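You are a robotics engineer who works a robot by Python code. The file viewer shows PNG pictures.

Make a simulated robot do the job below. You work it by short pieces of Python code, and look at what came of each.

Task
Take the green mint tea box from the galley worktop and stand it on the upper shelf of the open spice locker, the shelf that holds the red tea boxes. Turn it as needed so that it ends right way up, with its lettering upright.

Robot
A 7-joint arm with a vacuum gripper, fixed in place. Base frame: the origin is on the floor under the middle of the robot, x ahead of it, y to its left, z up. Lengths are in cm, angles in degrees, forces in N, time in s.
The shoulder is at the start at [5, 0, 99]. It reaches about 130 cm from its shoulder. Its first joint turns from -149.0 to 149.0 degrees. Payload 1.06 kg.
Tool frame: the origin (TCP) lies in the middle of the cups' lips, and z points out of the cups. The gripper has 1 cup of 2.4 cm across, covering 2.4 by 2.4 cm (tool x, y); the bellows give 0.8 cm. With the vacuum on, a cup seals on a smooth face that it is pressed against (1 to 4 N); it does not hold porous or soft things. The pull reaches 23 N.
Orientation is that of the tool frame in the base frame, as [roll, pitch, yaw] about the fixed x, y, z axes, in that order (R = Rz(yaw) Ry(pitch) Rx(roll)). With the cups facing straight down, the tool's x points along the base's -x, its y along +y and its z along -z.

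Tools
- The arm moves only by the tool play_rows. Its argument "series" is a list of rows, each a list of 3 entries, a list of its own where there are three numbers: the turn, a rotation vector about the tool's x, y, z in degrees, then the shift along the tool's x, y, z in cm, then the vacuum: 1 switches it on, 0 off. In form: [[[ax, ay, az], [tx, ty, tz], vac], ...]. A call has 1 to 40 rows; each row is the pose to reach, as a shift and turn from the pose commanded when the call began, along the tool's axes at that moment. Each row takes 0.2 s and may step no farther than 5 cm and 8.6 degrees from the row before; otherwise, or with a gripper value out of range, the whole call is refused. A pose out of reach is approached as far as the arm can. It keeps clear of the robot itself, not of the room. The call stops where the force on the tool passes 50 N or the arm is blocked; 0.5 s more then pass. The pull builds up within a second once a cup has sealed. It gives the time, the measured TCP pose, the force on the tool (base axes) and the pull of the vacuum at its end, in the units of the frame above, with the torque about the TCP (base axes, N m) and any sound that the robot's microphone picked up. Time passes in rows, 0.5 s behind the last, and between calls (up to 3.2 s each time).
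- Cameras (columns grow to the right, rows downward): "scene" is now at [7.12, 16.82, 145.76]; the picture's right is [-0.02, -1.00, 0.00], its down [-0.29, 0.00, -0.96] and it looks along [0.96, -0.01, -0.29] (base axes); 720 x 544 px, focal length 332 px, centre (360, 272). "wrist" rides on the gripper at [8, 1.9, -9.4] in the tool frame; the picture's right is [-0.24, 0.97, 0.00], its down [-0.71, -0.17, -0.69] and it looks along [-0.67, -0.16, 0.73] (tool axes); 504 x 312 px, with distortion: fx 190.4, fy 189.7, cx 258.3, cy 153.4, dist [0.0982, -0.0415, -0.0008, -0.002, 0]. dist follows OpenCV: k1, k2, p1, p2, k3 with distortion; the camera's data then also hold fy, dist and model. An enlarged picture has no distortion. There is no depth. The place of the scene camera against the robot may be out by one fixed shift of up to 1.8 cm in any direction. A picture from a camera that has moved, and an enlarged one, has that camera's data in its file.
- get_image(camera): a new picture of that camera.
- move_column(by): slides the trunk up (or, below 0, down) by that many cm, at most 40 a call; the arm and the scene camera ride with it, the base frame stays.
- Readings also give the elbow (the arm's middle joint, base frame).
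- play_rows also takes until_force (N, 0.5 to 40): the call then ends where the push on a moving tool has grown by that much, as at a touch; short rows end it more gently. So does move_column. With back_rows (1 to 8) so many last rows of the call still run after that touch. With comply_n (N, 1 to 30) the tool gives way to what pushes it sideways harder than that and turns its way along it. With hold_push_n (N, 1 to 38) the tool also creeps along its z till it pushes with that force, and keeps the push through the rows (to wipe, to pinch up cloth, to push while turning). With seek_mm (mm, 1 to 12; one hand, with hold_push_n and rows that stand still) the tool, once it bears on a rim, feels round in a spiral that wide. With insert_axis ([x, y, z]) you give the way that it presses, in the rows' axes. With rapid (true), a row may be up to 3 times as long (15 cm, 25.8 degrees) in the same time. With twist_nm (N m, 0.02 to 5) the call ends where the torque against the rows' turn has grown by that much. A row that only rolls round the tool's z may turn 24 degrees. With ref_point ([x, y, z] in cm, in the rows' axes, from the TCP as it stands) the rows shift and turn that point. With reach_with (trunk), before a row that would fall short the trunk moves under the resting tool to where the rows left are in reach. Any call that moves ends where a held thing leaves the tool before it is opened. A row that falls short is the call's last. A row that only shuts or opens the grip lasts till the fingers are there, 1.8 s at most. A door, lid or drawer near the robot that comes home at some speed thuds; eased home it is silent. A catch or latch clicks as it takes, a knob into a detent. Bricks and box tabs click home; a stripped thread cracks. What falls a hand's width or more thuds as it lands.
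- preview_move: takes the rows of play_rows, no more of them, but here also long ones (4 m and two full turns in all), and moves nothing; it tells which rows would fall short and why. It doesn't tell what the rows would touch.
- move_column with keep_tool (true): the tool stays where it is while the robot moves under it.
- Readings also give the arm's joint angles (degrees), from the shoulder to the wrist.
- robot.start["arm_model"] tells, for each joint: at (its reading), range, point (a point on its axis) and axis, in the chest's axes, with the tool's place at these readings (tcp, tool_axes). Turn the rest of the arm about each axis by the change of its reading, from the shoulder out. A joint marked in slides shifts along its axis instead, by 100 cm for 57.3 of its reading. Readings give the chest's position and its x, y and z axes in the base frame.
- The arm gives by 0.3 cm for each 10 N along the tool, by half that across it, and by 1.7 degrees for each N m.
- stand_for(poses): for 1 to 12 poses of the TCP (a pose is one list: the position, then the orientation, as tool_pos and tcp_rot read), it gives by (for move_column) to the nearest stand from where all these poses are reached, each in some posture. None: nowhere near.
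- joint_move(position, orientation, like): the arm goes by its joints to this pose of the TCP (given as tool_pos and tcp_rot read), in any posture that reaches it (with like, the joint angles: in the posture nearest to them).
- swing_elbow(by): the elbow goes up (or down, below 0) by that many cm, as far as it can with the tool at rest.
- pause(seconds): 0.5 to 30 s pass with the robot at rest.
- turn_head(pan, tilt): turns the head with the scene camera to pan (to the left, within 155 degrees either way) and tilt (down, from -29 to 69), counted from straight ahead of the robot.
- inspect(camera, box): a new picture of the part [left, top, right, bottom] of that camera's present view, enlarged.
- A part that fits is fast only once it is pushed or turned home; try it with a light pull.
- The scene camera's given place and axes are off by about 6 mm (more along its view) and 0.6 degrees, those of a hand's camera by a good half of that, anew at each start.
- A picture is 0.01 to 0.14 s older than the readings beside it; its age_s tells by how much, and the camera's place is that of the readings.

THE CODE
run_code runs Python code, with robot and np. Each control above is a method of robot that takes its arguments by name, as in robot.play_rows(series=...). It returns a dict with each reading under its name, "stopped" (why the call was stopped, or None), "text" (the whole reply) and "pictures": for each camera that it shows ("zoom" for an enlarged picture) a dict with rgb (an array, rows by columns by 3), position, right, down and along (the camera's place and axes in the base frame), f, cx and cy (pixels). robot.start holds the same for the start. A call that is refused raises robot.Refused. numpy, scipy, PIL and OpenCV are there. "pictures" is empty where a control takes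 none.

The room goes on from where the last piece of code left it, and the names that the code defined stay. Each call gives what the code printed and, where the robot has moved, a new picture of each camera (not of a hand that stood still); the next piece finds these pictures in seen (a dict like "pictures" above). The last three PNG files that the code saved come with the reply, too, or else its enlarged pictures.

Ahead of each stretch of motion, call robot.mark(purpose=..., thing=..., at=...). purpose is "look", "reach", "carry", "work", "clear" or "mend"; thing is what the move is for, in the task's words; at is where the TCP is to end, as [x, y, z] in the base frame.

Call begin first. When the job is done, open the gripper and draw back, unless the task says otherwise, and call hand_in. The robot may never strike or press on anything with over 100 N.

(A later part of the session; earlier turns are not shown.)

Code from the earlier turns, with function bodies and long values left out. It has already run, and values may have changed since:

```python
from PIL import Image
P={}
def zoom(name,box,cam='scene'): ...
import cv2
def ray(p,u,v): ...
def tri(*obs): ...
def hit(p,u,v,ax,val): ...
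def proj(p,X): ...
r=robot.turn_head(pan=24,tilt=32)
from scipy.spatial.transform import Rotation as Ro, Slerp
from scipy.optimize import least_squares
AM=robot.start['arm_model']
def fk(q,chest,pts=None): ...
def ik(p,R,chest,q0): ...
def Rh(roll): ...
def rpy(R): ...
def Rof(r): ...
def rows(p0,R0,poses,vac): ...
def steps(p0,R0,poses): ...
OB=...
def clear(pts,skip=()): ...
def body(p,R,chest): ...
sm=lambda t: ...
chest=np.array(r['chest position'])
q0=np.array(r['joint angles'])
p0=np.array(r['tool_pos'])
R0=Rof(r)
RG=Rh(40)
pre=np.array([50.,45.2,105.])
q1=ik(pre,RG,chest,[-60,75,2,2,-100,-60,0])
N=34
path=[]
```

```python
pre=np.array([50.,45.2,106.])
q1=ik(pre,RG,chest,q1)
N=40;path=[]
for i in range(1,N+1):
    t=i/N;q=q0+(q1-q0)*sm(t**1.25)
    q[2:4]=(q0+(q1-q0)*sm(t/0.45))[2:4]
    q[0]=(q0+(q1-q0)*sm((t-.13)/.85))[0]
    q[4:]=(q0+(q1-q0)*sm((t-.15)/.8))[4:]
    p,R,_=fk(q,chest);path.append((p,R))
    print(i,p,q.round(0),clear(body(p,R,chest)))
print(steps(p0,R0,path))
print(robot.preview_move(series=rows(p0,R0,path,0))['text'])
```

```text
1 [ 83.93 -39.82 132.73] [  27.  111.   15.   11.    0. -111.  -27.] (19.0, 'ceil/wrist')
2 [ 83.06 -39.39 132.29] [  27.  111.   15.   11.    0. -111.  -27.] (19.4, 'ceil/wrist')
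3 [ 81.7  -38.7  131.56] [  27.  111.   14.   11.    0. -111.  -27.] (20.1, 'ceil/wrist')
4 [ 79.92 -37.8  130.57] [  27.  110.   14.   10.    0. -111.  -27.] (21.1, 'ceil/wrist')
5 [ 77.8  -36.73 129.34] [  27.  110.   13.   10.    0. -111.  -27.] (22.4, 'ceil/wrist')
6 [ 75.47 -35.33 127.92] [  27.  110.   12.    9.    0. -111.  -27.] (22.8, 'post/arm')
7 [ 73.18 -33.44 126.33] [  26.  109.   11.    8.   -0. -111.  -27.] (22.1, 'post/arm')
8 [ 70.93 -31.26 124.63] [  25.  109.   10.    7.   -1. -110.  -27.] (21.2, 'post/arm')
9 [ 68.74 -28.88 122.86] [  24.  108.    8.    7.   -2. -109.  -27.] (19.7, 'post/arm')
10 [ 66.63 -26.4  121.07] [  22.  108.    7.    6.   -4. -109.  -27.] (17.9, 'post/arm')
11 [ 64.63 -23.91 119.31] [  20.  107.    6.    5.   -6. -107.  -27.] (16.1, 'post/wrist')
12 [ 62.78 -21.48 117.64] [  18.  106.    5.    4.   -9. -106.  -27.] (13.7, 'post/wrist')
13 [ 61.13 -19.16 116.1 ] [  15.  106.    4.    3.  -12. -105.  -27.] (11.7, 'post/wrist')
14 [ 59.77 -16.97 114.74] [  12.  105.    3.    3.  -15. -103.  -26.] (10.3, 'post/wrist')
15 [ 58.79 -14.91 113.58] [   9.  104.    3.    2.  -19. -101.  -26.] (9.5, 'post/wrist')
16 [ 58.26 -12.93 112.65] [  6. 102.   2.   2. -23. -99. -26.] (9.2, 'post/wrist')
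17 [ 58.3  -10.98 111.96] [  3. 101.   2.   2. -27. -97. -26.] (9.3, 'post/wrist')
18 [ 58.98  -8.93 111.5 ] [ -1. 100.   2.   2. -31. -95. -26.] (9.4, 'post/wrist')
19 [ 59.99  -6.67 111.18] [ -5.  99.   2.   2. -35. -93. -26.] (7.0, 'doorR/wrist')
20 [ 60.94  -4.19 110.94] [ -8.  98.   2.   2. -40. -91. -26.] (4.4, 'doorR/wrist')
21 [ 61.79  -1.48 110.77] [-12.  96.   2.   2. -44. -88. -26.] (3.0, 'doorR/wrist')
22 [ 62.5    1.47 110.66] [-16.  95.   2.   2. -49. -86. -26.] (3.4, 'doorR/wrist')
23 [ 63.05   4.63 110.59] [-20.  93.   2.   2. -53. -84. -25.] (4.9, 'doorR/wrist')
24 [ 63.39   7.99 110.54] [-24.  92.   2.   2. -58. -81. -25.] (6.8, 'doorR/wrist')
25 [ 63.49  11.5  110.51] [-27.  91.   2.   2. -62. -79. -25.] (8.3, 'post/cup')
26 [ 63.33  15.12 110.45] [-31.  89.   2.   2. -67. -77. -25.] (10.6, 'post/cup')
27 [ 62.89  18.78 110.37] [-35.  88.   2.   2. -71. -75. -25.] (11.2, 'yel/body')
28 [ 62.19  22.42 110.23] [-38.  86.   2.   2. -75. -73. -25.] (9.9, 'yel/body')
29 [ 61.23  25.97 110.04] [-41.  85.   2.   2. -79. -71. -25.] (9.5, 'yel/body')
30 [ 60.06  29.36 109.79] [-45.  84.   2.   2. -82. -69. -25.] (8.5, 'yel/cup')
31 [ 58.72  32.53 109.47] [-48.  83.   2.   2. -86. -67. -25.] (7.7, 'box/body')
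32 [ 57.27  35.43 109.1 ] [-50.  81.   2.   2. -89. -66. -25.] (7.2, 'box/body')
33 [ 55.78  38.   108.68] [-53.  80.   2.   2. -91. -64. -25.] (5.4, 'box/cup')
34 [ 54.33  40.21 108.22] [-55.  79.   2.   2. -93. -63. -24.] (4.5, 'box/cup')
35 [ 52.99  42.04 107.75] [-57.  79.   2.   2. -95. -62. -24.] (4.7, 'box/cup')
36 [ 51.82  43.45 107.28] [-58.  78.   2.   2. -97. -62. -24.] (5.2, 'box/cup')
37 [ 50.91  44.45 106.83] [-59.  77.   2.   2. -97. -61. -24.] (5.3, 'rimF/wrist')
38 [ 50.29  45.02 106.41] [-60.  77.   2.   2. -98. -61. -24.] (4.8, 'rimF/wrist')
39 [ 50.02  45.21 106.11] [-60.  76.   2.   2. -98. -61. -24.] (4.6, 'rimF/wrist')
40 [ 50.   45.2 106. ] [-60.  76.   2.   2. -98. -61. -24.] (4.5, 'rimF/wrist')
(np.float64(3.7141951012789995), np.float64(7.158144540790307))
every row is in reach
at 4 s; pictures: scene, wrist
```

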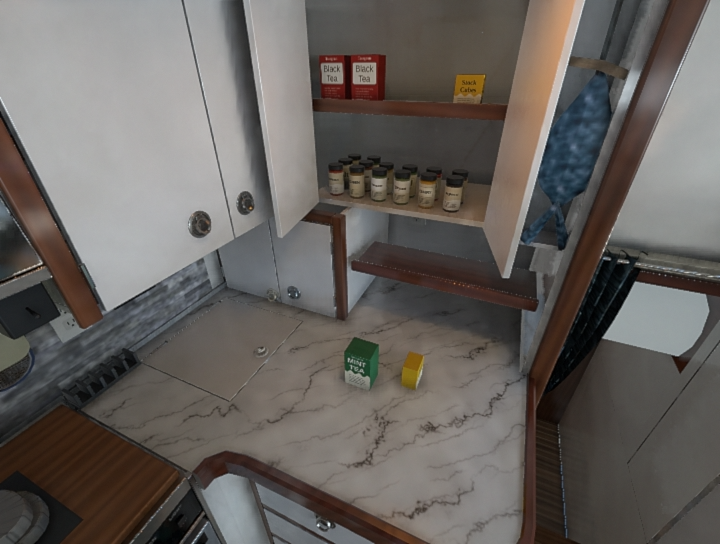

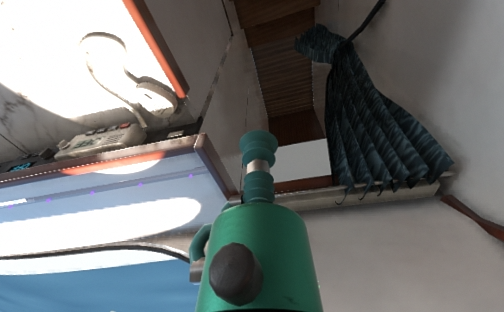

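```python
from scipy.interpolate import PchipInterpolator as PC
N=38;path=[]
el=PC([-.1,0,.25,.52,.8,1,1.1],[q0[1],q0[1],103,89.5,81.5,q1[1],q1[1]])
sl=PC([-.1,0,.22,.46,.8,1,1.1],[13.45,13.45,7.2,1.0,1.0,q1[2],q1[2]])
for i in range(1,N+1):
    t=i/N;q=q0.copy()
    q[1]=el(t);q[2:4]=sl(t)
    q[0]=(q0+(q1-q0)*sm((t-.13)/.87))[0]
    q[4:]=(q0+(q1-q0)*sm((t-.15)/.85))[4:]
    q[4]=(q0+(q1-q0)*sm((t-.03)/.92))[4]
    p,R,_=fk(q,chest);path.append((p,R))
    print(i,p,q.round(0),clear(body(p,R,chest)))
print(steps(p0,R0,path))
print(robot.preview_move(series=rows(p0,R0,path,0))['text'])
```

```text
1 [ 83.77 -39.74 132.44] [  27.  111.   13.   13.    0. -111.  -27.] (19.3, 'ceil/wrist')
2 [ 82.45 -39.14 131.26] [  27.  110.   13.   13.   -0. -111.  -27.] (20.4, 'ceil/wrist')
3 [ 80.41 -38.33 129.49] [  27.  110.   12.   12.   -1. -111.  -27.] (22.2, 'ceil/wrist')
4 [ 77.83 -37.4  127.35] [  27.  109.   11.   11.   -2. -111.  -27.] (23.0, 'post/arm')
5 [ 74.88 -36.42 125.  ] [  27.  108.   10.   10.   -3. -111.  -27.] (23.1, 'post/arm')
6 [ 71.9  -35.17 122.61] [  27.  107.    9.    9.   -5. -111.  -27.] (22.6, 'post/arm')
7 [ 69.24 -33.6  120.34] [  26.  106.    8.    8.   -7. -110.  -27.] (21.9, 'post/arm')
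8 [ 67.08 -31.91 118.3 ] [  25.  105.    7.    7.  -10. -110.  -27.] (20.8, 'post/arm')
9 [ 65.39 -30.13 116.53] [  23.  104.    7.    7.  -13. -109.  -27.] (19.0, 'post/arm')
10 [ 63.55 -28.09 114.89] [  21.  102.    6.    6.  -16. -108.  -27.] (17.1, 'post/arm')
11 [ 61.59 -25.87 113.22] [  19.  101.    5.    5.  -19. -107.  -27.] (15.0, 'post/wrist')
12 [ 59.61 -23.6  111.61] [  17.  100.    4.    4.  -22. -106.  -27.] (12.5, 'post/wrist')
13 [ 57.76 -21.37 110.15] [  14.   99.    3.    3.  -26. -104.  -26.] (10.6, 'post/wrist')
14 [ 56.17 -19.23 108.91] [  11.   97.    2.    2.  -30. -103.  -26.] (9.6, 'post/wrist')
15 [ 55.03 -17.2  107.93] [   8.   96.    2.    2.  -34. -101.  -26.] (9.5, 'post/wrist')
16 [ 54.52 -15.22 107.23] [  4.  94.   1.   1. -38. -99. -26.] (9.9, 'post/wrist')
17 [ 54.81 -13.2  106.79] [  0.  93.   1.   1. -42. -97. -26.] (10.5, 'post/wrist')
18 [ 55.92 -10.97 106.59] [ -3.  91.   1.   1. -46. -95. -26.] (10.7, 'post/wrist')
19 [ 57.13  -8.45 106.58] [ -7.  90.   1.   1. -50. -92. -26.] (9.3, 'doorR/wrist')
20 [ 58.29  -5.63 106.78] [-11.  89.   1.   1. -55. -90. -26.] (8.5, 'doorR/wrist')
21 [ 59.34  -2.53 107.12] [-15.  88.   1.   1. -59. -88. -26.] (8.8, 'doorR/wrist')
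22 [ 60.2    0.83 107.53] [-19.  88.   1.   1. -63. -86. -26.] (9.7, 'rimR/cup')
23 [ 60.84   4.42 107.99] [-23.  87.   1.   1. -67. -83. -25.] (9.9, 'post/cup')
24 [ 61.21   8.19 108.47] [-27.  86.   1.   1. -71. -81. -25.] (9.6, 'post/cup')
25 [ 61.27  12.06 108.94] [-30.  85.   1.   1. -74. -79. -25.] (10.6, 'post/cup')
26 [ 61.03  15.98 109.36] [-34.  85.   1.   1. -78. -77. -25.] (11.4, 'yel/body')
27 [ 60.48  19.86 109.72] [-38.  84.   1.   1. -81. -75. -25.] (10.1, 'yel/body')
28 [ 59.65  23.62 109.99] [-41.  83.   1.   1. -84. -73. -25.] (9.8, 'yel/body')
29 [ 58.58  27.2  110.15] [-44.  82.   1.   1. -87. -71. -25.] (9.3, 'yel/cup')
30 [ 57.33  30.53 110.19] [-47.  82.   1.   1. -90. -69. -25.] (9.2, 'yel/cup')
31 [ 55.97  33.58 110.05] [-50.  81.   1.   1. -92. -67. -25.] (9.1, 'box/body')
32 [ 54.64  36.39 109.66] [-53.  80.   1.   1. -94. -66. -25.] (7.4, 'box/cup')
33 [ 53.4   38.91 109.05] [-55.  79.   1.   1. -95. -64. -25.] (6.1, 'box/cup')
34 [ 52.28  41.07 108.31] [-57.  78.   1.   1. -97. -63. -24.] (5.6, 'box/cup')
35 [ 51.33  42.83 107.52] [-58.  78.   1.   1. -97. -62. -24.] (5.8, 'box/cup')
36 [ 50.61  44.12 106.77] [-59.  77.   1.   1. -98. -62. -24.] (5.1, 'rimF/wrist')
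37 [ 50.16  44.92 106.21] [-60.  77.   2.   2. -98. -61. -24.] (4.7, 'rimF/wrist')
38 [ 50.   45.2 106. ] [-60.  76.   2.   2. -98. -61. -24.] (4.5, 'rimF/wrist')
(np.float64(4.013576740919342), np.float64(7.2773349034032915))
would fall short: row 5, 6, 7, 8, 9, 10 (row 5: the arm would meet the robot's body; short by 1.9 cm and 1.0 degrees; another posture of the arm reaches the last pose; with reach_with the robot looks for a place from which the rows are in reach)
at 4 s; pictures: scene, wrist
```

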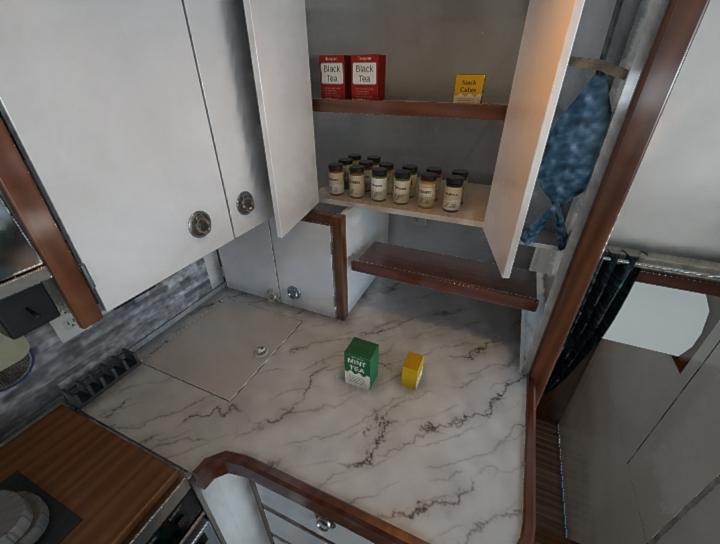

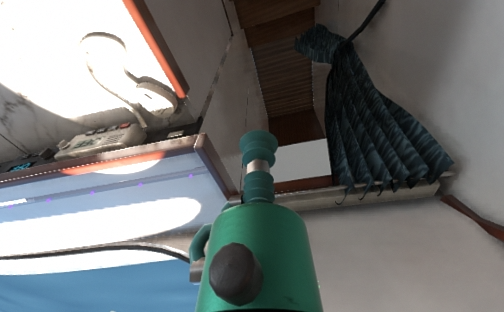

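```python
N=38;path=[]
b6=PC([-.1,0,.22,.52,.8,1,1.1],[q0[5],q0[5],-101,-89,-68,q1[5],q1[5]])
cl=[]
for i in range(1,N+1):
    t=i/N;q=q0.copy()
    q[1]=el(t);q[2:4]=sl(t)
    q[0]=(q0+(q1-q0)*sm((t-.13)/.87))[0]
    q[4:]=(q0+(q1-q0)*sm((t-.15)/.85))[4:]
    q[4]=(q0+(q1-q0)*sm((t-.06)/.9))[4]
    q[5]=b6(t)
    p,R,_=fk(q,chest);path.append((p,R));cl.append(clear(body(p,R,chest)))
path[-1]=(pre,RG)
print(cl)
print(steps(p0,R0,path))
print(robot.preview_move(series=rows(p0,R0,path,0))['text'])
print(robot.preview_move(series=rows(p0,R0,path[1::2]+[(np.array(x,float),RG) for x in [(54,45.2,100),(58,45.2,99),(57,45.2,110),(60,45.2,130),(68,45.2,150),(78,45.2,164),(94,45.2,165),(94,45.2,160)]],0))['text'])
```

```text
[(19.3, 'ceil/wrist'), (20.4, 'ceil/wrist'), (22.2, 'ceil/wrist'), (23.0, 'post/arm'), (23.1, 'post/arm'), (22.6, 'post/arm'), (21.9, 'post/arm'), (20.8, 'post/arm'), (19.0, 'post/arm'), (17.1, 'post/arm'), (15.0, 'post/wrist'), (12.5, 'post/wrist'), (10.6, 'post/wrist'), (9.6, 'post/wrist'), (9.5, 'post/wrist'), (9.9, 'post/wrist'), (10.5, 'post/wrist'), (10.7, 'post/wrist'), (9.3, 'doorR/wrist'), (8.5, 'doorR/wrist'), (8.8, 'doorR/wrist'), (8.9, 'rimR/cup'), (9.4, 'rimR/cup'), (9.7, 'post/cup'), (10.7, 'post/cup'), (11.0, 'yel/body'), (9.8, 'yel/body'), (9.5, 'yel/body'), (8.8, 'yel/cup'), (8.8, 'yel/cup'), (9.0, 'box/body'), (7.3, 'box/cup'), (6.0, 'box/cup'), (5.6, 'box/cup'), (5.7, 'box/cup'), (5.1, 'rimF/wrist'), (4.7, 'rimF/wrist'), (4.5, 'rimF/wrist')]
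(np.float64(3.9217533960547137), np.float64(7.2793022191895))
every row is in reach
every row is in reach
at 4 s; pictures: scene, wrist
```

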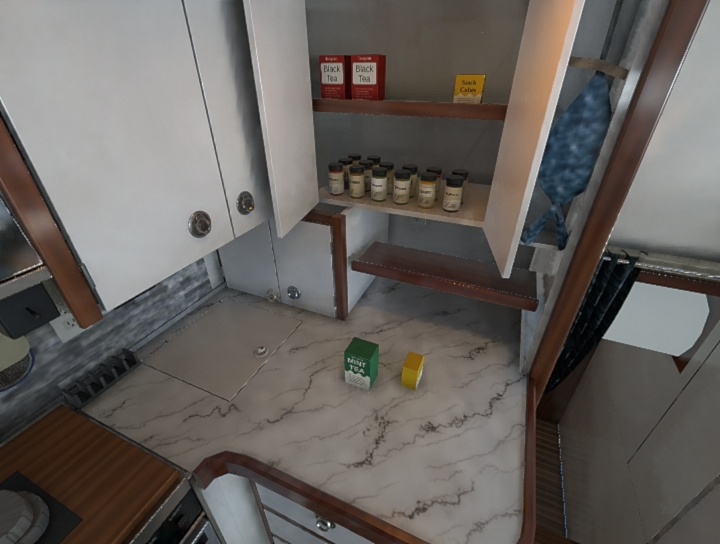

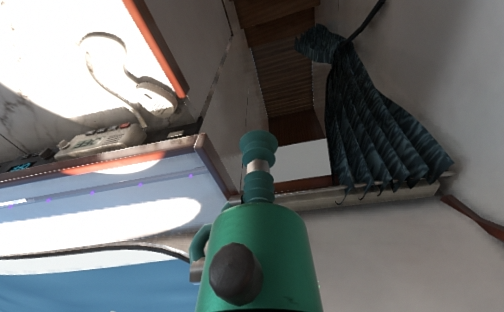

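```python
robot.mark(purpose='reach',thing='green mint tea box',at=pre.tolist())
r=robot.play_rows(series=rows(p0,R0,path,0))
print(r['text'],r['stopped'])
print(Rof(r),RG)
```

```text
clock: 12.1
tool_pos: [49.99, 45.12, 105.91]
tcp_rot: [-90.1, -40.2, -89.7]
contact_force: [0.3, 0.2, -1.3]
torque: [-0.02, -0.01, 0.02]
pull: 0.1
joint angles: [-60.4, 76.1, 2.2, 0.9, -97.7, -61.1, -24.4]
elbow: [25.69, 36.85, 108.61]
joints allow a turn about the tool's z of: [190.0, -140.0]
trunk travel left (down, up): [-68.5, 2.5]
chest position: [-0.06, 0.07, 118.6]
chest axes: [[1.0, 0.0, 0.0001], [0.0, 1.0, -0.0001], [-0.0001, 0.0001, 1.0]]
head pan, tilt: [24.0, 31.9] None
[[ 0.    0.    1.  ]
 [-0.76 -0.65  0.  ]
 [ 0.65 -0.76 -0.  ]] [[ 0.    0.    1.  ]
 [-0.77 -0.64  0.  ]
 [ 0.64 -0.77  0.  ]]
at 12 s; pictures: scene, wrist
```

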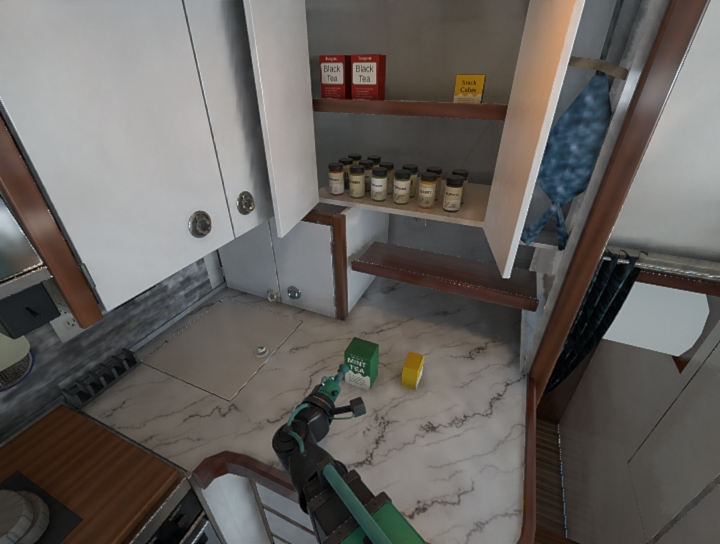

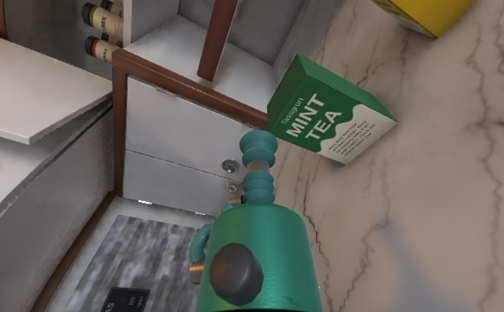

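```python
P['D_w']=seen['wrist'];P['D']=seen['scene']
z=zoom('D_wbox',[230,35,440,180],'wrist')
print({a:b for a,b in z.items() if a!='rgb'},z['rgb'].shape)
zoom('D_box',[295,330,415,420])
zoom('D_wr',[220,360,420,510])
def big(n,k=2,pts=()):
    im=cv2.resize(P[n]['rgb'],None,fx=k,fy=k,interpolation=cv2.INTER_CUBIC)
    for X in pts:
        u,v=proj(n,X)*k;cv2.circle(im,(int(round(u)),int(round(v))),4,(255,0,255),1)
    Image.fromarray(im).save(n+'.png')
C0=[(57.11,48.64,103.26),(57.26,41.87,103.15),(56.9,41.75,92.65),(62.97,41.85,103.23),(56.94,48.55,92.55),(62.98,48.71,103.19)]
big('D_wbox',2,C0+[r['tool_pos']]);big('D_box',1,C0+[r['tool_pos']]);big('D_wr',1)
```

```text
{'position': array([ 40.67,  37.72, 109.63]), 'right': array([-0.  , -0.45, -0.89]), 'down': array([-0.69,  0.65, -0.32]), 'along': array([ 0.73,  0.61, -0.31]), 'f': 420.7, 'cx': 91.4, 'cy': 253.8, 'age_s': 0.037} (313, 504, 3)
at 12 s; pictures: D_wbox.png, D_box.png, D_wr.png
```

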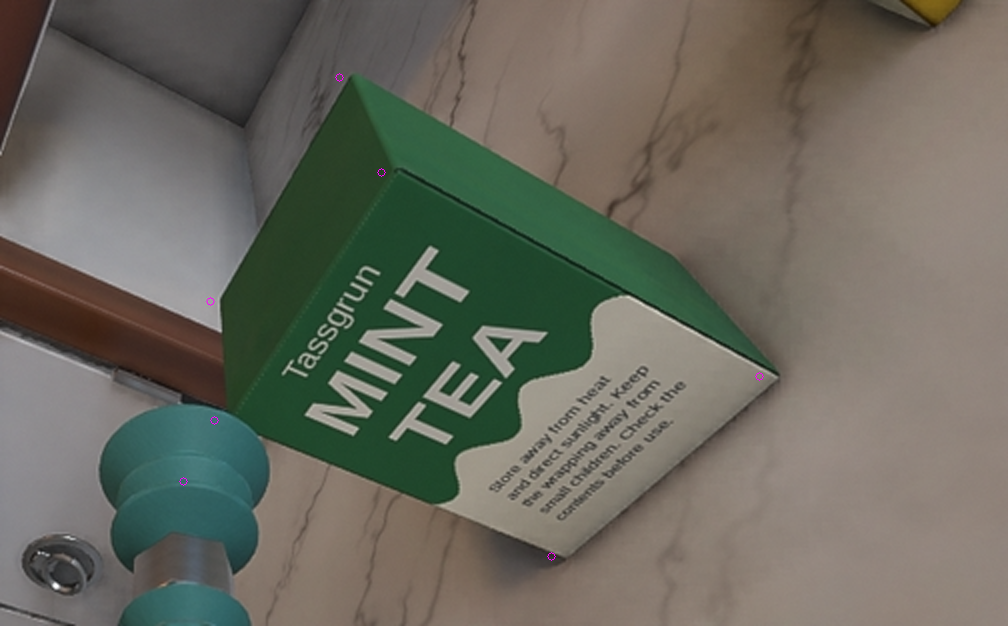

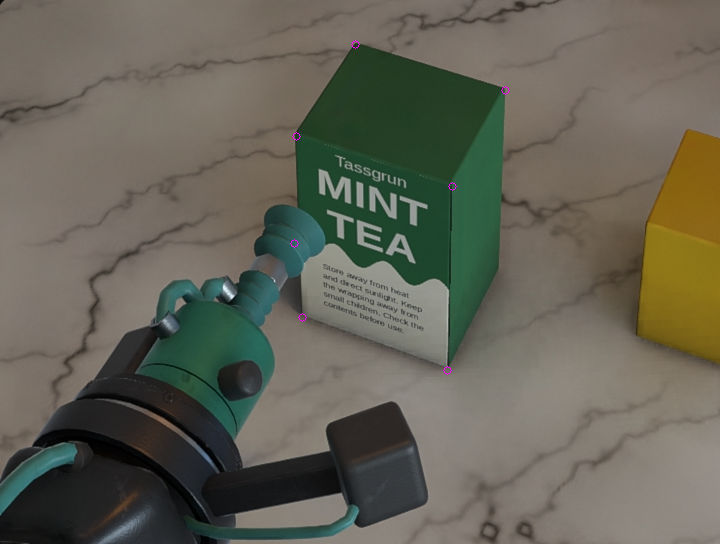

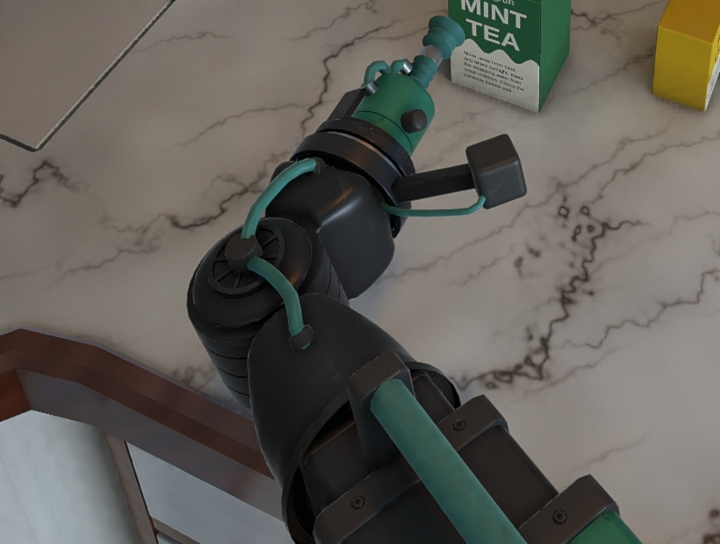

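```python
def corner(b,n):
    x,y,z,yaw,w,d,h=b[:7]
    l=np.array([0 if n[0]=='F' else d,w/2 if n[2]=='L' else -w/2,h if n[1]=='T' else 0])
    return np.array([x,y,z])+Ro.from_euler('z',yaw,degrees=True).apply(l)
obs=[]
for n,a,b in [('FTL',(171,210),(205,299)),('FTR',(401,207),(415,294)),('BTL',(260,84),(280,143)),('BTR',(471,81),(473,140)),('FBL',(225,497),(250,541)),('FBR',(442,493),(449,537)),('BBR',(507,350),(505,371))]:
    obs+=[('A_box',n,a),('B_box',n,b)]
obs+=[('C_box',n,a) for n,a in [('FTL',(175,194)),('FTR',(331,243)),('BTL',(235,103)),('BTR',(384,149)),('FBL',(183,375)),('FBR',(327,427)),('BBR',(378,330))]]
obs+=[('D_wbox',n,np.array(a)/2) for n,a in [('FTR',(398,169)),('BTR',(353,72)),('BTL',(219,299)),('FBR',(780,377)),('FBL',(567,558))]]
cups=[('D_wbox',np.array(r['tool_pos']),np.array([184,468])/2),('D_box',np.array(r['tool_pos']),(296,230))]
def cam(n,e):
    p=dict(P[n]);e=e[6:] if '_w' in n else e[:6]
    M=np.c_[p['right'],p['down'],p['along']]
    p['position']=p['position']+(M@e[:3] if '_w' in n else e[:3])
    M=M@Ro.from_rotvec(e[3:],degrees=True).as_matrix();p['right'],p['down'],p['along']=M.T
    return p
def res(x):
    b=x[:7];e=x[7:];o=[]
    for n,c,uv in obs:o+=list((proj(cam(n,e),corner(b,c))-uv)/(1 if '_w' in n else 2))
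    for n,X,uv in cups:o+=list((proj(cam(n,e),X)-uv)/(2.5 if '_w' in n else 4))
    return np.r_[o,e/np.array([1,1,1,.4,.4,.4,.2,.2,.3,.25,.25,.25])]
S=least_squares(res,np.r_[57,45.2,92.6,0,6.8,5.8,10.6,np.zeros(12)])
print(S.x[:7],S.x[7:13],S.x[13:],S.cost);print(np.sqrt(np.diag(np.linalg.inv(S.jac.T@S.jac))))
```

```text
[56.9  45.18 92.04 -0.1   6.85  5.83 10.92] [-0.8  -0.14 -0.4   0.27  0.15  0.2 ] [-0.02  0.14  0.1  -0.06 -0.03  0.09] 4.3769243695246915
[0.18 0.13 0.13 0.25 0.04 0.04 0.05 0.34 0.2  0.16 0.14 0.18 0.08 0.08
 0.08 0.21 0.21 0.19 0.17]
at 12 s; pictures: none, as the robot has not moved
```

```python
BX=S.x[:7].copy();E=S.x[7:].copy()
cmd=pre.copy()
tg=np.array([55.4,45.2,99.3])
robot.mark(purpose='reach',thing='green mint tea box',at=[57.3,45.2,99.3])
pp=[(cmd+(tg-cmd)*sm(i/8),RG) for i in range(1,9)]
r=robot.play_rows(series=rows(cmd,RG,pp,0));cmd=tg
print(r['text'],r['stopped'])
zoom('E_wbox',[170,10,400,220],'wrist');zoom('E_box',[295,330,415,420]);zoom('E_wr',[220,360,420,510])
CC=[corner(BX,n) for n in ['FTL','FTR','BTL','BTR','FBL','FBR','BBR']]
big('E_wbox',2,CC+[r['tool_pos']]);big('E_wr',1)
```

```text
clock: 14.2
tool_pos: [55.46, 45.06, 99.26]
tcp_rot: [-90.1, -40.2, -89.7]
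contact_force: [-0.1, 0.5, 0.5]
torque: [0.0, 0.0, 0.01]
pull: 0.0
joint angles: [-55.4, 70.4, 3.6, 2.2, -103.0, -57.5, -16.8]
elbow: [30.7, 37.21, 102.79]
joints allow a turn about the tool's z of: [180.0, -150.0]
trunk travel left (down, up): [-68.5, 2.5]
chest position: [-0.06, 0.07, 118.6]
chest axes: [[1.0, 0.0, 0.0001], [0.0, 1.0, -0.0001], [-0.0001, 0.0001, 1.0]]
head pan, tilt: [24.0, 31.9] None
at 14 s; pictures: scene, wrist, E_wbox.png, E_wr.png
```

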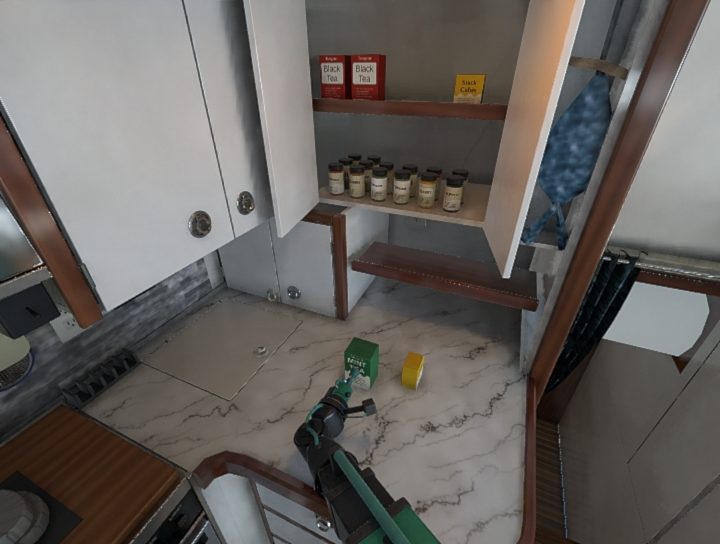

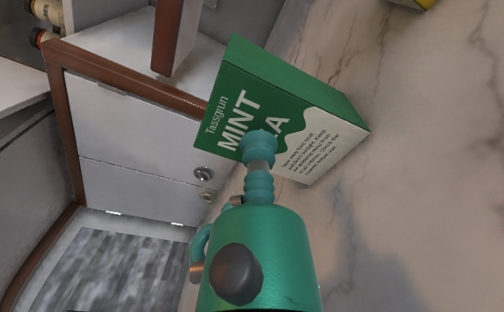

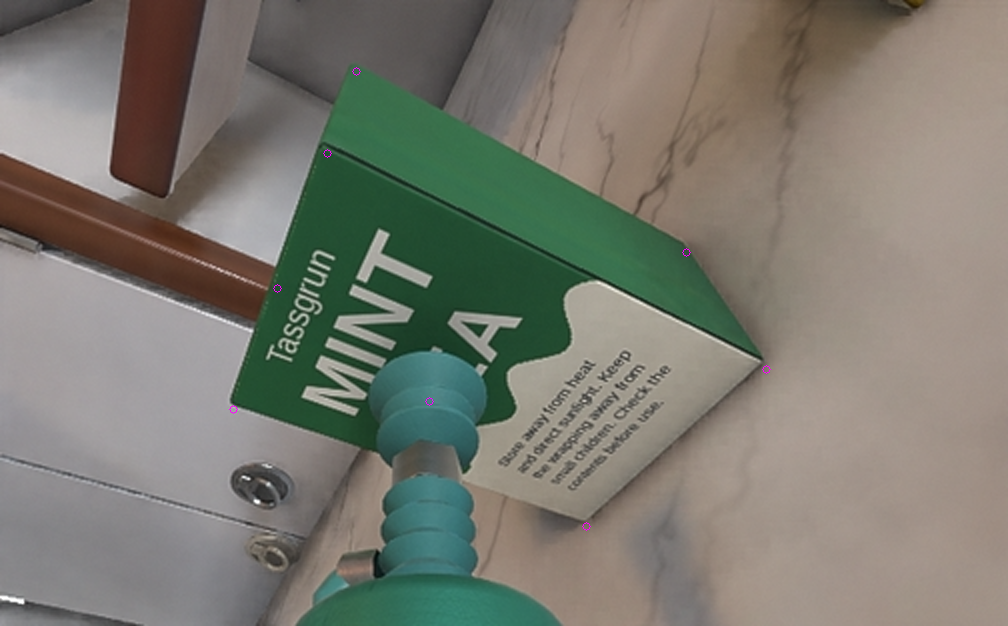

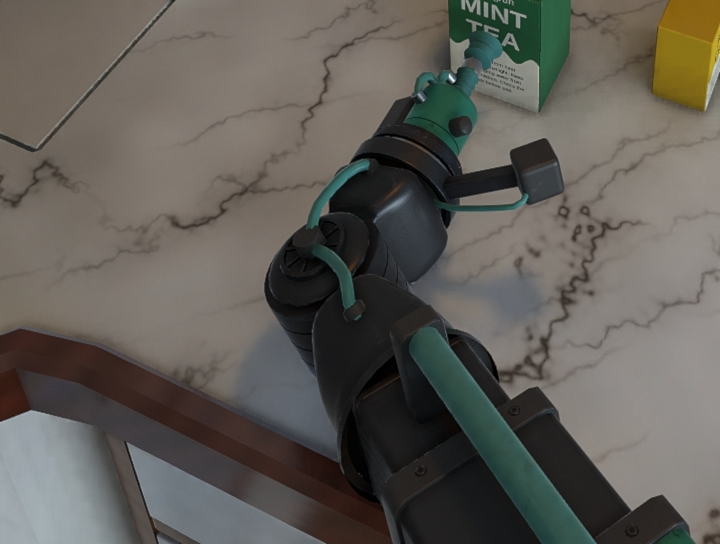

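```python
tg=np.array([57.4,45.25,99.3])
fr=[.2,.42,.6,.72,.82,.91,1,1,1]
pp=[(cmd+(tg-cmd)*f,RG) for f in fr]
r=robot.play_rows(series=rows(cmd,RG,pp,1));cmd=tg
print(r['text'],r['stopped'])
zoom('F_wbox',[170,10,400,220],'wrist');zoom('F_box',[295,330,415,420])
big('F_wbox',2,CC+[r['tool_pos']]);big('F_box',1,C0)
```

```text
clock: 16.1
tool_pos: [57.22, 45.1, 99.08]
tcp_rot: [-90.0, -40.2, -89.9]
contact_force: [-0.4, 0.0, -0.7]
mean force: [-0.47, 0.18, 0.31]
torque: [0.03, -0.02, 0.05]
pull: 23.2
joint angles: [-53.7, 70.7, 3.9, 2.5, -103.6, -55.9, -16.7]
elbow: [32.48, 37.31, 102.59]
joints allow a turn about the tool's z of: [190.0, -150.0]
trunk travel left (down, up): [-68.5, 2.5]
chest position: [-0.07, 0.07, 118.59]
chest axes: [[1.0, 0.0, 0.0002], [0.0, 1.0, -0.0001], [-0.0002, 0.0001, 1.0]]
head pan, tilt: [24.0, 31.9] None
at 16 s; pictures: scene, wrist, F_wbox.png, F_box.png
```

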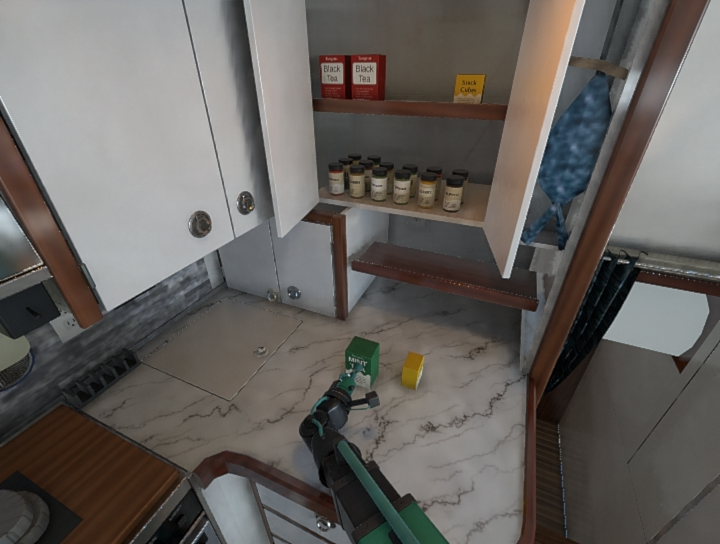

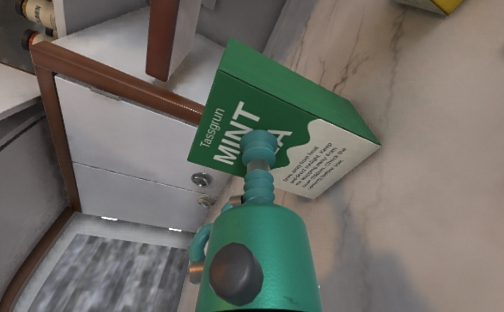

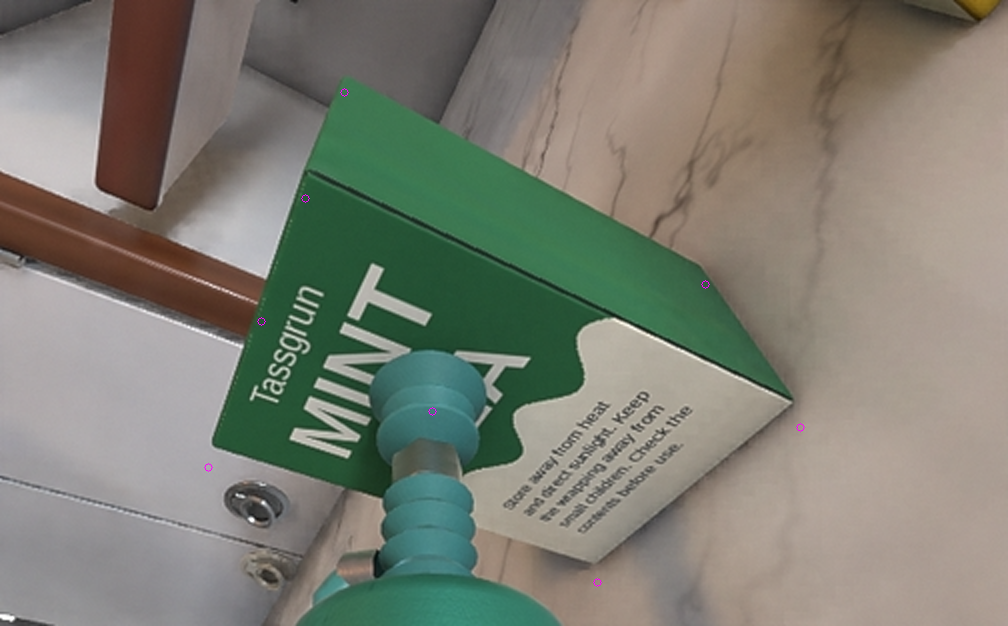

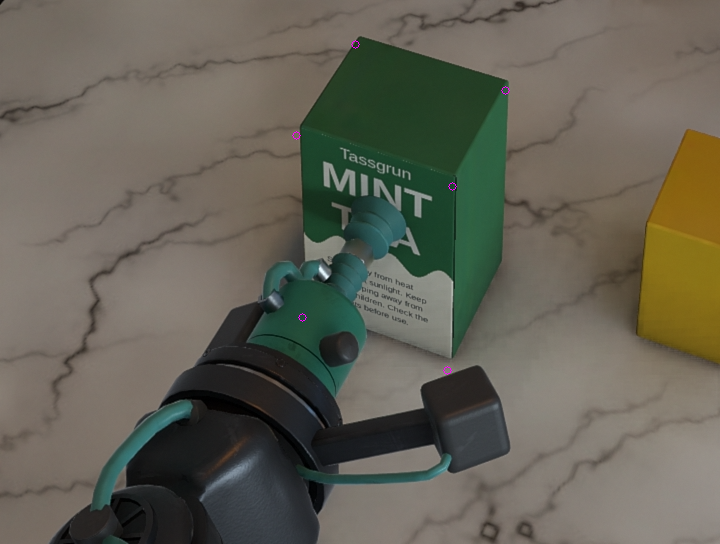

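```python
grip=np.array(r['tool_pos']);P['F_w']=seen['wrist']
SH={}
for n,a,b in [('r2TL',(354,93),(350,132)),('r2TR',(543,96),(527,132)),('r2BackTR',(608,133),(582,131)),('railTL',(83,359),(98,375)),('railBL',(101,444),(113,449))]:
    SH[n]=tri((cam('A_red',E),*a),(cam('B_red',E),*b))[0]
for n,a,b in [('sTL',(173,151),(212,202)),('sTR',(329,151),(357,200)),('railTR',(478,297),(497,339)),('railBR',(481,382),(499,412))]:
    SH[n]=tri((cam('A_stock',E),*a),(cam('B_stock',E),*b))[0]
for k,v in SH.items():print(k,v)
def bez(ctrl,N):
    ctrl=np.array(ctrl,float);n=len(ctrl)-1
    from math import comb
    u=np.linspace(0,1,500)[:,None];c=sum(comb(n,k)*u**k*(1-u)**(n-k)*ctrl[k] for k in range(n+1))
    s=np.r_[0,np.cumsum(np.linalg.norm(np.diff(c,axis=0),axis=1))]
    return [np.array([np.interp(sm(i/N)*s[-1],s,c[:,j]) for j in range(3)]) for i in range(1,N+1)]
tg=np.array([78.5,46.,164.8])
pp=[(p,RG) for p in bez([cmd,cmd+[0,0,35],[62,46,164.8],tg],28)]
chest=np.array(r['chest position'])
print([clear(body(p,R,chest)+[('held',p+[3,0,-1.6],7.1)],skip=('box','top','yel','rimF')) for p,R in pp])
print(steps(cmd,RG,pp),robot.preview_move(series=rows(cmd,RG,pp,1))['text'])
```

```text
r2TL [ 90.62  61.35 164.66]
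r2TR [ 90.93  54.46 164.64]
r2BackTR [ 96.79  54.69 164.64]
railTL [ 88.75  72.06 155.22]
railBL [ 88.71  72.01 152.21]
sTL [ 90.53  35.93 160.65]
sTR [ 90.76  30.04 160.7 ]
railTR [ 88.57  24.3  155.25]
railBR [ 88.7   24.32 152.23]
[(15.3, 'rimR/arm'), (15.5, 'mid/held'), (14.9, 'mid/held'), (14.1, 'mid/held'), (13.4, 'mid/held'), (12.7, 'mid/held'), (12.3, 'mid/held'), (12.2, 'mid/held'), (12.1, 'mid/held'), (12.5, 'mid/held'), (13.5, 'mid/held'), (13.0, 'doorL/held'), (13.0, 'doorL/held'), (12.9, 'doorL/held'), (12.9, 'doorL/held'), (12.8, 'doorL/held'), (12.7, 'doorL/held'), (12.5, 'doorR/cam'), (11.8, 'doorR/cam'), (11.2, 'doorR/cam'), (9.0, 'ceil/cam'), (7.0, 'ceil/cam'), (5.6, 'ceil/cam'), (4.7, 'ceil/cam'), (4.2, 'ceil/cam'), (4.1, 'ceil/cam'), (4.0, 'ceil/cam'), (4.0, 'ceil/cam')]
(np.float64(3.957361693425956), np.float64(0.0)) every row is in reach
at 16 s; pictures: scene, wrist
```

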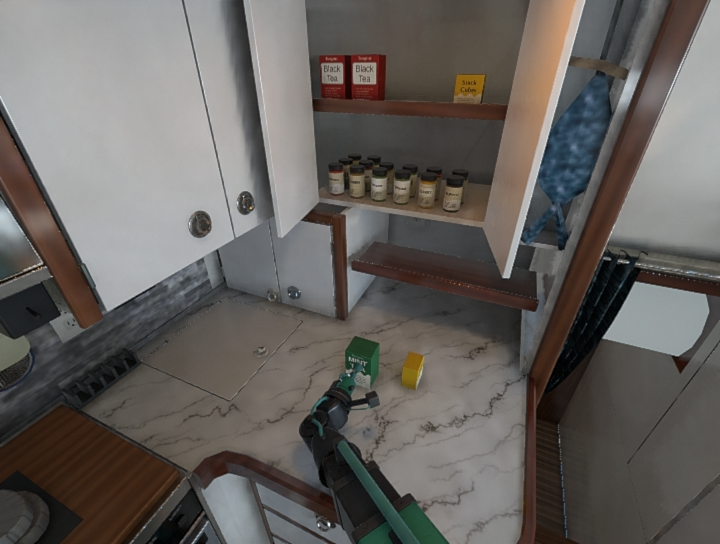

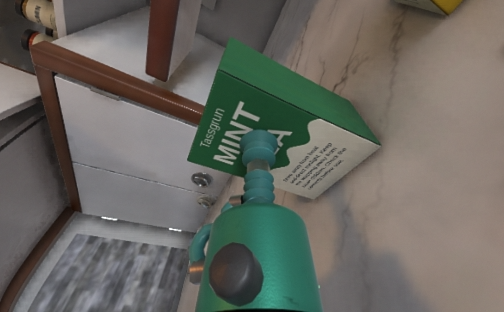

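```python
robot.mark(purpose='carry',thing='green mint tea box',at=[92.0,46.0,160.9])
r=robot.play_rows(series=rows(cmd,RG,pp,1));cmd=tg
print(r['text'],r['stopped'])
zoom('G_wbox',[170,10,400,220],'wrist');zoom('G_box',[310,20,490,155])
big('G_wbox',2);big('G_box',1)
```

```text
clock: 22.2
tool_pos: [78.49, 46.0, 164.62]
tcp_rot: [-90.0, -40.0, -89.8]
contact_force: [0.4, 0.2, -1.7]
torque: [0.03, 0.06, -0.03]
pull: 22.5
joint angles: [-40.3, 122.9, 11.0, 9.9, -57.2, -50.0, -85.1]
elbow: [52.78, 40.11, 159.39]
joints allow a turn about the tool's z of: [250.0, -80.0]
trunk travel left (down, up): [-68.5, 2.5]
chest position: [-0.05, 0.08, 118.59]
chest axes: [[1.0, 0.0, -0.0001], [0.0, 1.0, -0.0002], [0.0001, 0.0002, 1.0]]
head pan, tilt: [24.0, 31.9] None
at 22 s; pictures: scene, wrist, G_wbox.png, G_box.png
```

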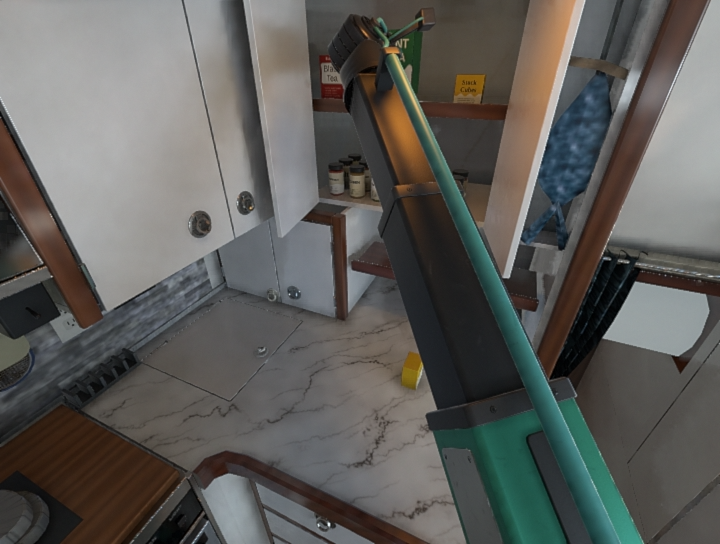

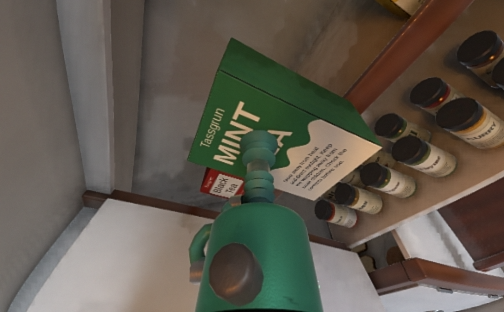

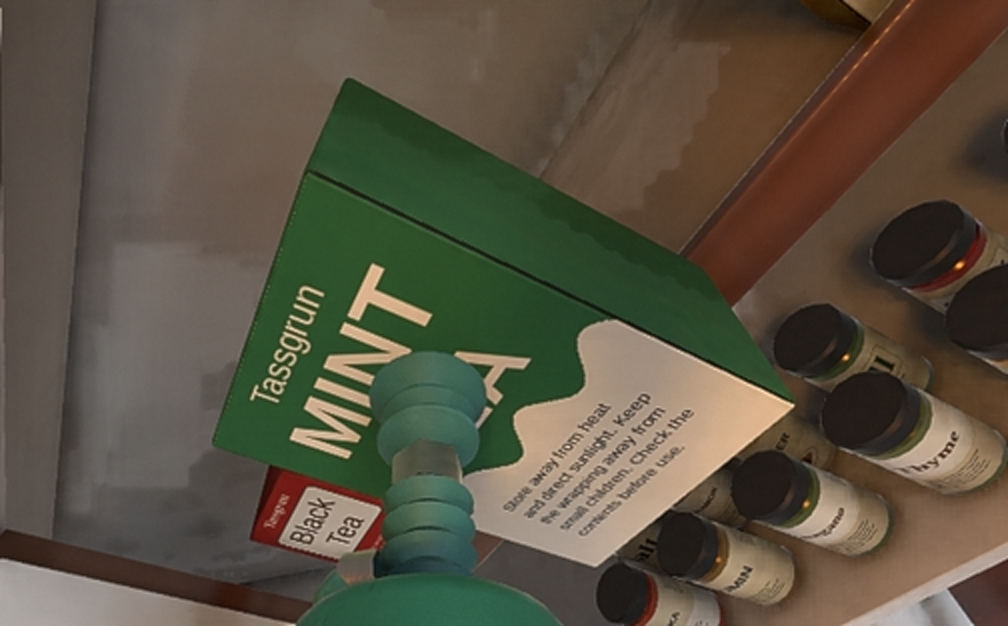

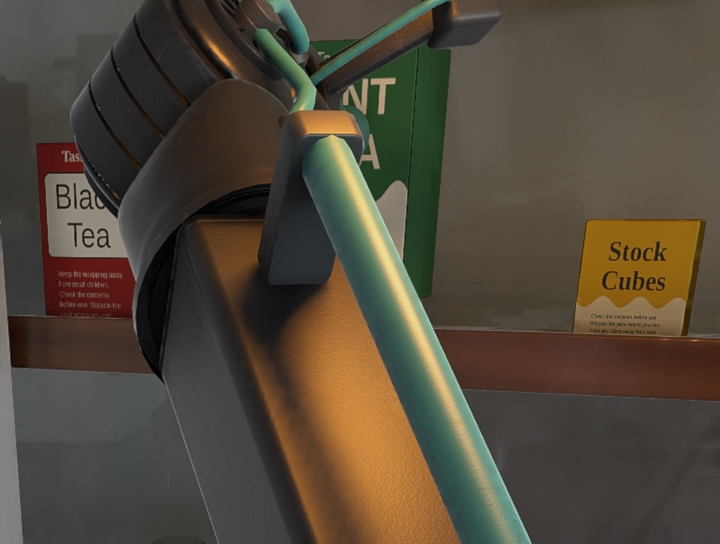

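```python
P['G_w']=seen['wrist']
zoom('G_wrail',[320,0,500,120],'wrist')
def over(n,k,lines):
    im=cv2.resize(P[n]['rgb'],None,fx=k,fy=k,interpolation=cv2.INTER_CUBIC)
    im=(255*(im/255.)**0.65).astype(np.uint8)
    c=cam(n,E)
    for a,b,col in lines:
        for t in np.linspace(0,1,25):
            u,v=proj(c,np.array(a)*(1-t)+np.array(b)*t)*k
            if abs(u)<5000 and abs(v)<5000: cv2.circle(im,(int(round(u)),int(round(v))),2,col,-1)
    Image.fromarray(im).save(n+'.png')
L=[(SH['railTL'],SH['railTR'],(255,0,255)),(SH['railBL'],SH['railBR'],(0,255,255)),(SH['sTL'],[90.5,35.93,153.75],(0,255,0)),(SH['r2TR'],SH['r2TL'],(0,255,0))]
over('G_wrail',2,L);over('G_wbox',2,L)
print('held bottom back right',hit(cam('G_box',E),431,296,0,78.5+5.85),'top',hit(cam('G_box',E),451,48,0,78.5+5.85))
```

```text
held bottom back right [ 84.35  42.77 157.21] top [ 84.35  42.75 168.11]
at 22 s; pictures: G_wrail.png, G_wbox.png
```

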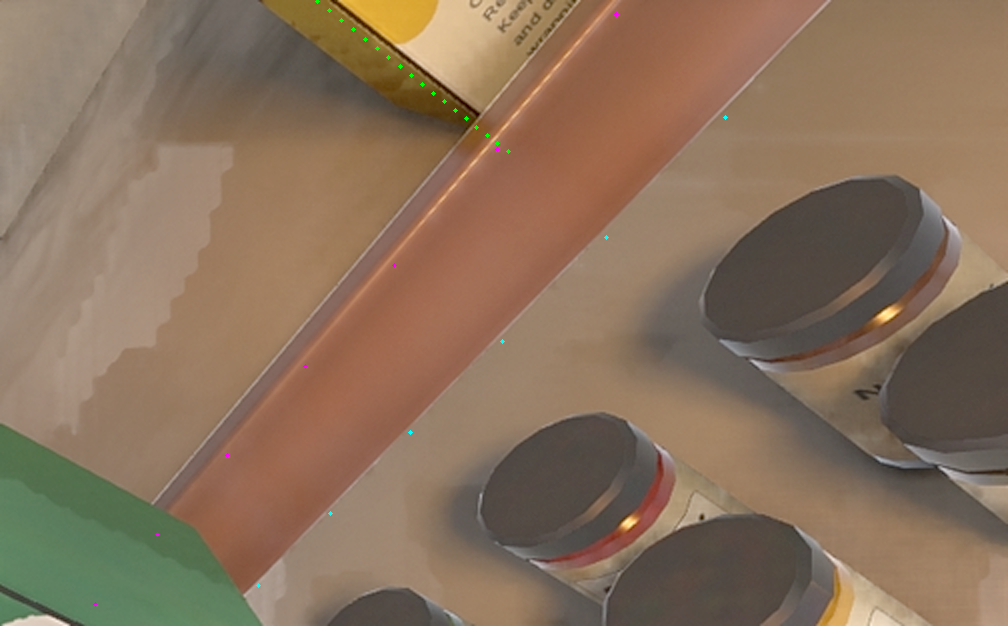

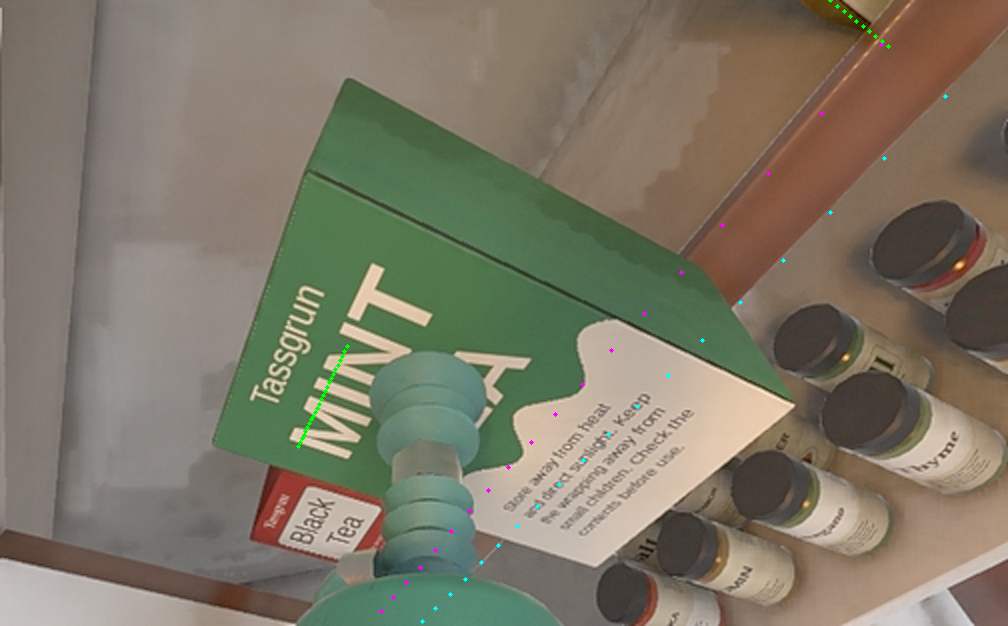

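```python
robot.mark(purpose='carry',thing='green mint tea box',at=[92.0,46.5,160.9])
tg=np.array([92.,46.5,162.4])
pp=[(p,RG) for p in bez([cmd,[90,46.5,164.8],[92,46.5,165.0],[92,46.5,164.8],tg],12)]
print(np.array([p for p,_ in pp]))
r=robot.play_rows(series=rows(cmd,RG,pp,1));cmd=tg
print(r['text'],r['stopped'])
if r['stopped'] is None and r['pull']>15 and np.linalg.norm(r['contact_force'])<3.5:
    pp=[(cmd+[0,0,-0.15*i],RG) for i in range(1,17)]
    r=robot.play_rows(series=rows(cmd,RG,pp,1),until_force=2.5)
    print(r['text'],r['stopped'])
zoom('H_wbox',[170,10,440,230],'wrist');zoom('H_box',[330,25,490,145])
over('H_wbox',2,[]);over('H_box',1,[])
```

```text
[[ 78.8   46.01 164.8 ]
 [ 79.63  46.05 164.8 ]
 [ 80.89  46.1  164.8 ]
 [ 82.46  46.17 164.81]
 [ 84.25  46.24 164.82]
 [ 86.14  46.31 164.83]
 [ 88.03  46.38 164.83]
 [ 89.82  46.44 164.8 ]
 [ 91.37  46.49 164.55]
 [ 91.97  46.5  163.53]
 [ 92.    46.5  162.7 ]
 [ 92.    46.5  162.4 ]]
clock: 25.1
tool_pos: [91.93, 46.49, 162.29]
tcp_rot: [-89.9, -39.9, -89.9]
contact_force: [-0.8, 0.2, -2.2]
torque: [-0.01, 0.07, -0.07]
pull: 22.9
joint angles: [-34.4, 117.9, 13.4, 12.3, -55.5, -43.1, -83.2]
elbow: [65.62, 41.39, 157.52]
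joints allow a turn about the tool's z of: [250.0, -90.0]
trunk travel left (down, up): [-68.5, 2.5]
chest position: [-0.05, 0.08, 118.59]
chest axes: [[1.0, 0.0, -0.0001], [0.0, 1.0, -0.0002], [0.0001, 0.0002, 1.0]]
head pan, tilt: [24.0, 31.9] None
clock: 27.6
tool_pos: [91.9, 46.56, 161.22]
tcp_rot: [-89.8, -40.2, -90.0]
contact_force: [0.1, -0.4, 0.3]
torque: [-0.1, -0.04, 0.01]
pull: 22.9
joint angles: [-34.5, 117.3, 13.2, 12.2, -56.3, -42.7, -82.5]
elbow: [65.5, 41.39, 156.55]
joints allow a turn about the tool's z of: [250.0, -90.0]
trunk travel left (down, up): [-68.3, 2.7]
chest position: [-0.06, 0.07, 118.59]
chest axes: [[1.0, -0.0001, 0.0001], [0.0001, 1.0, -0.0001], [-0.0001, 0.0001, 1.0]]
head pan, tilt: [24.0, 31.9]
stopped in row 10: the force on the tool changed by as much as was asked; the commanded pose now lies on the row's line, as far along as the tool got stopped in row 10: the force on the tool changed by as much as was asked; the commanded pose now lies on the row's line, as far along as the tool got
at 28 s; pictures: scene, wrist, H_wbox.png, H_box.png
```

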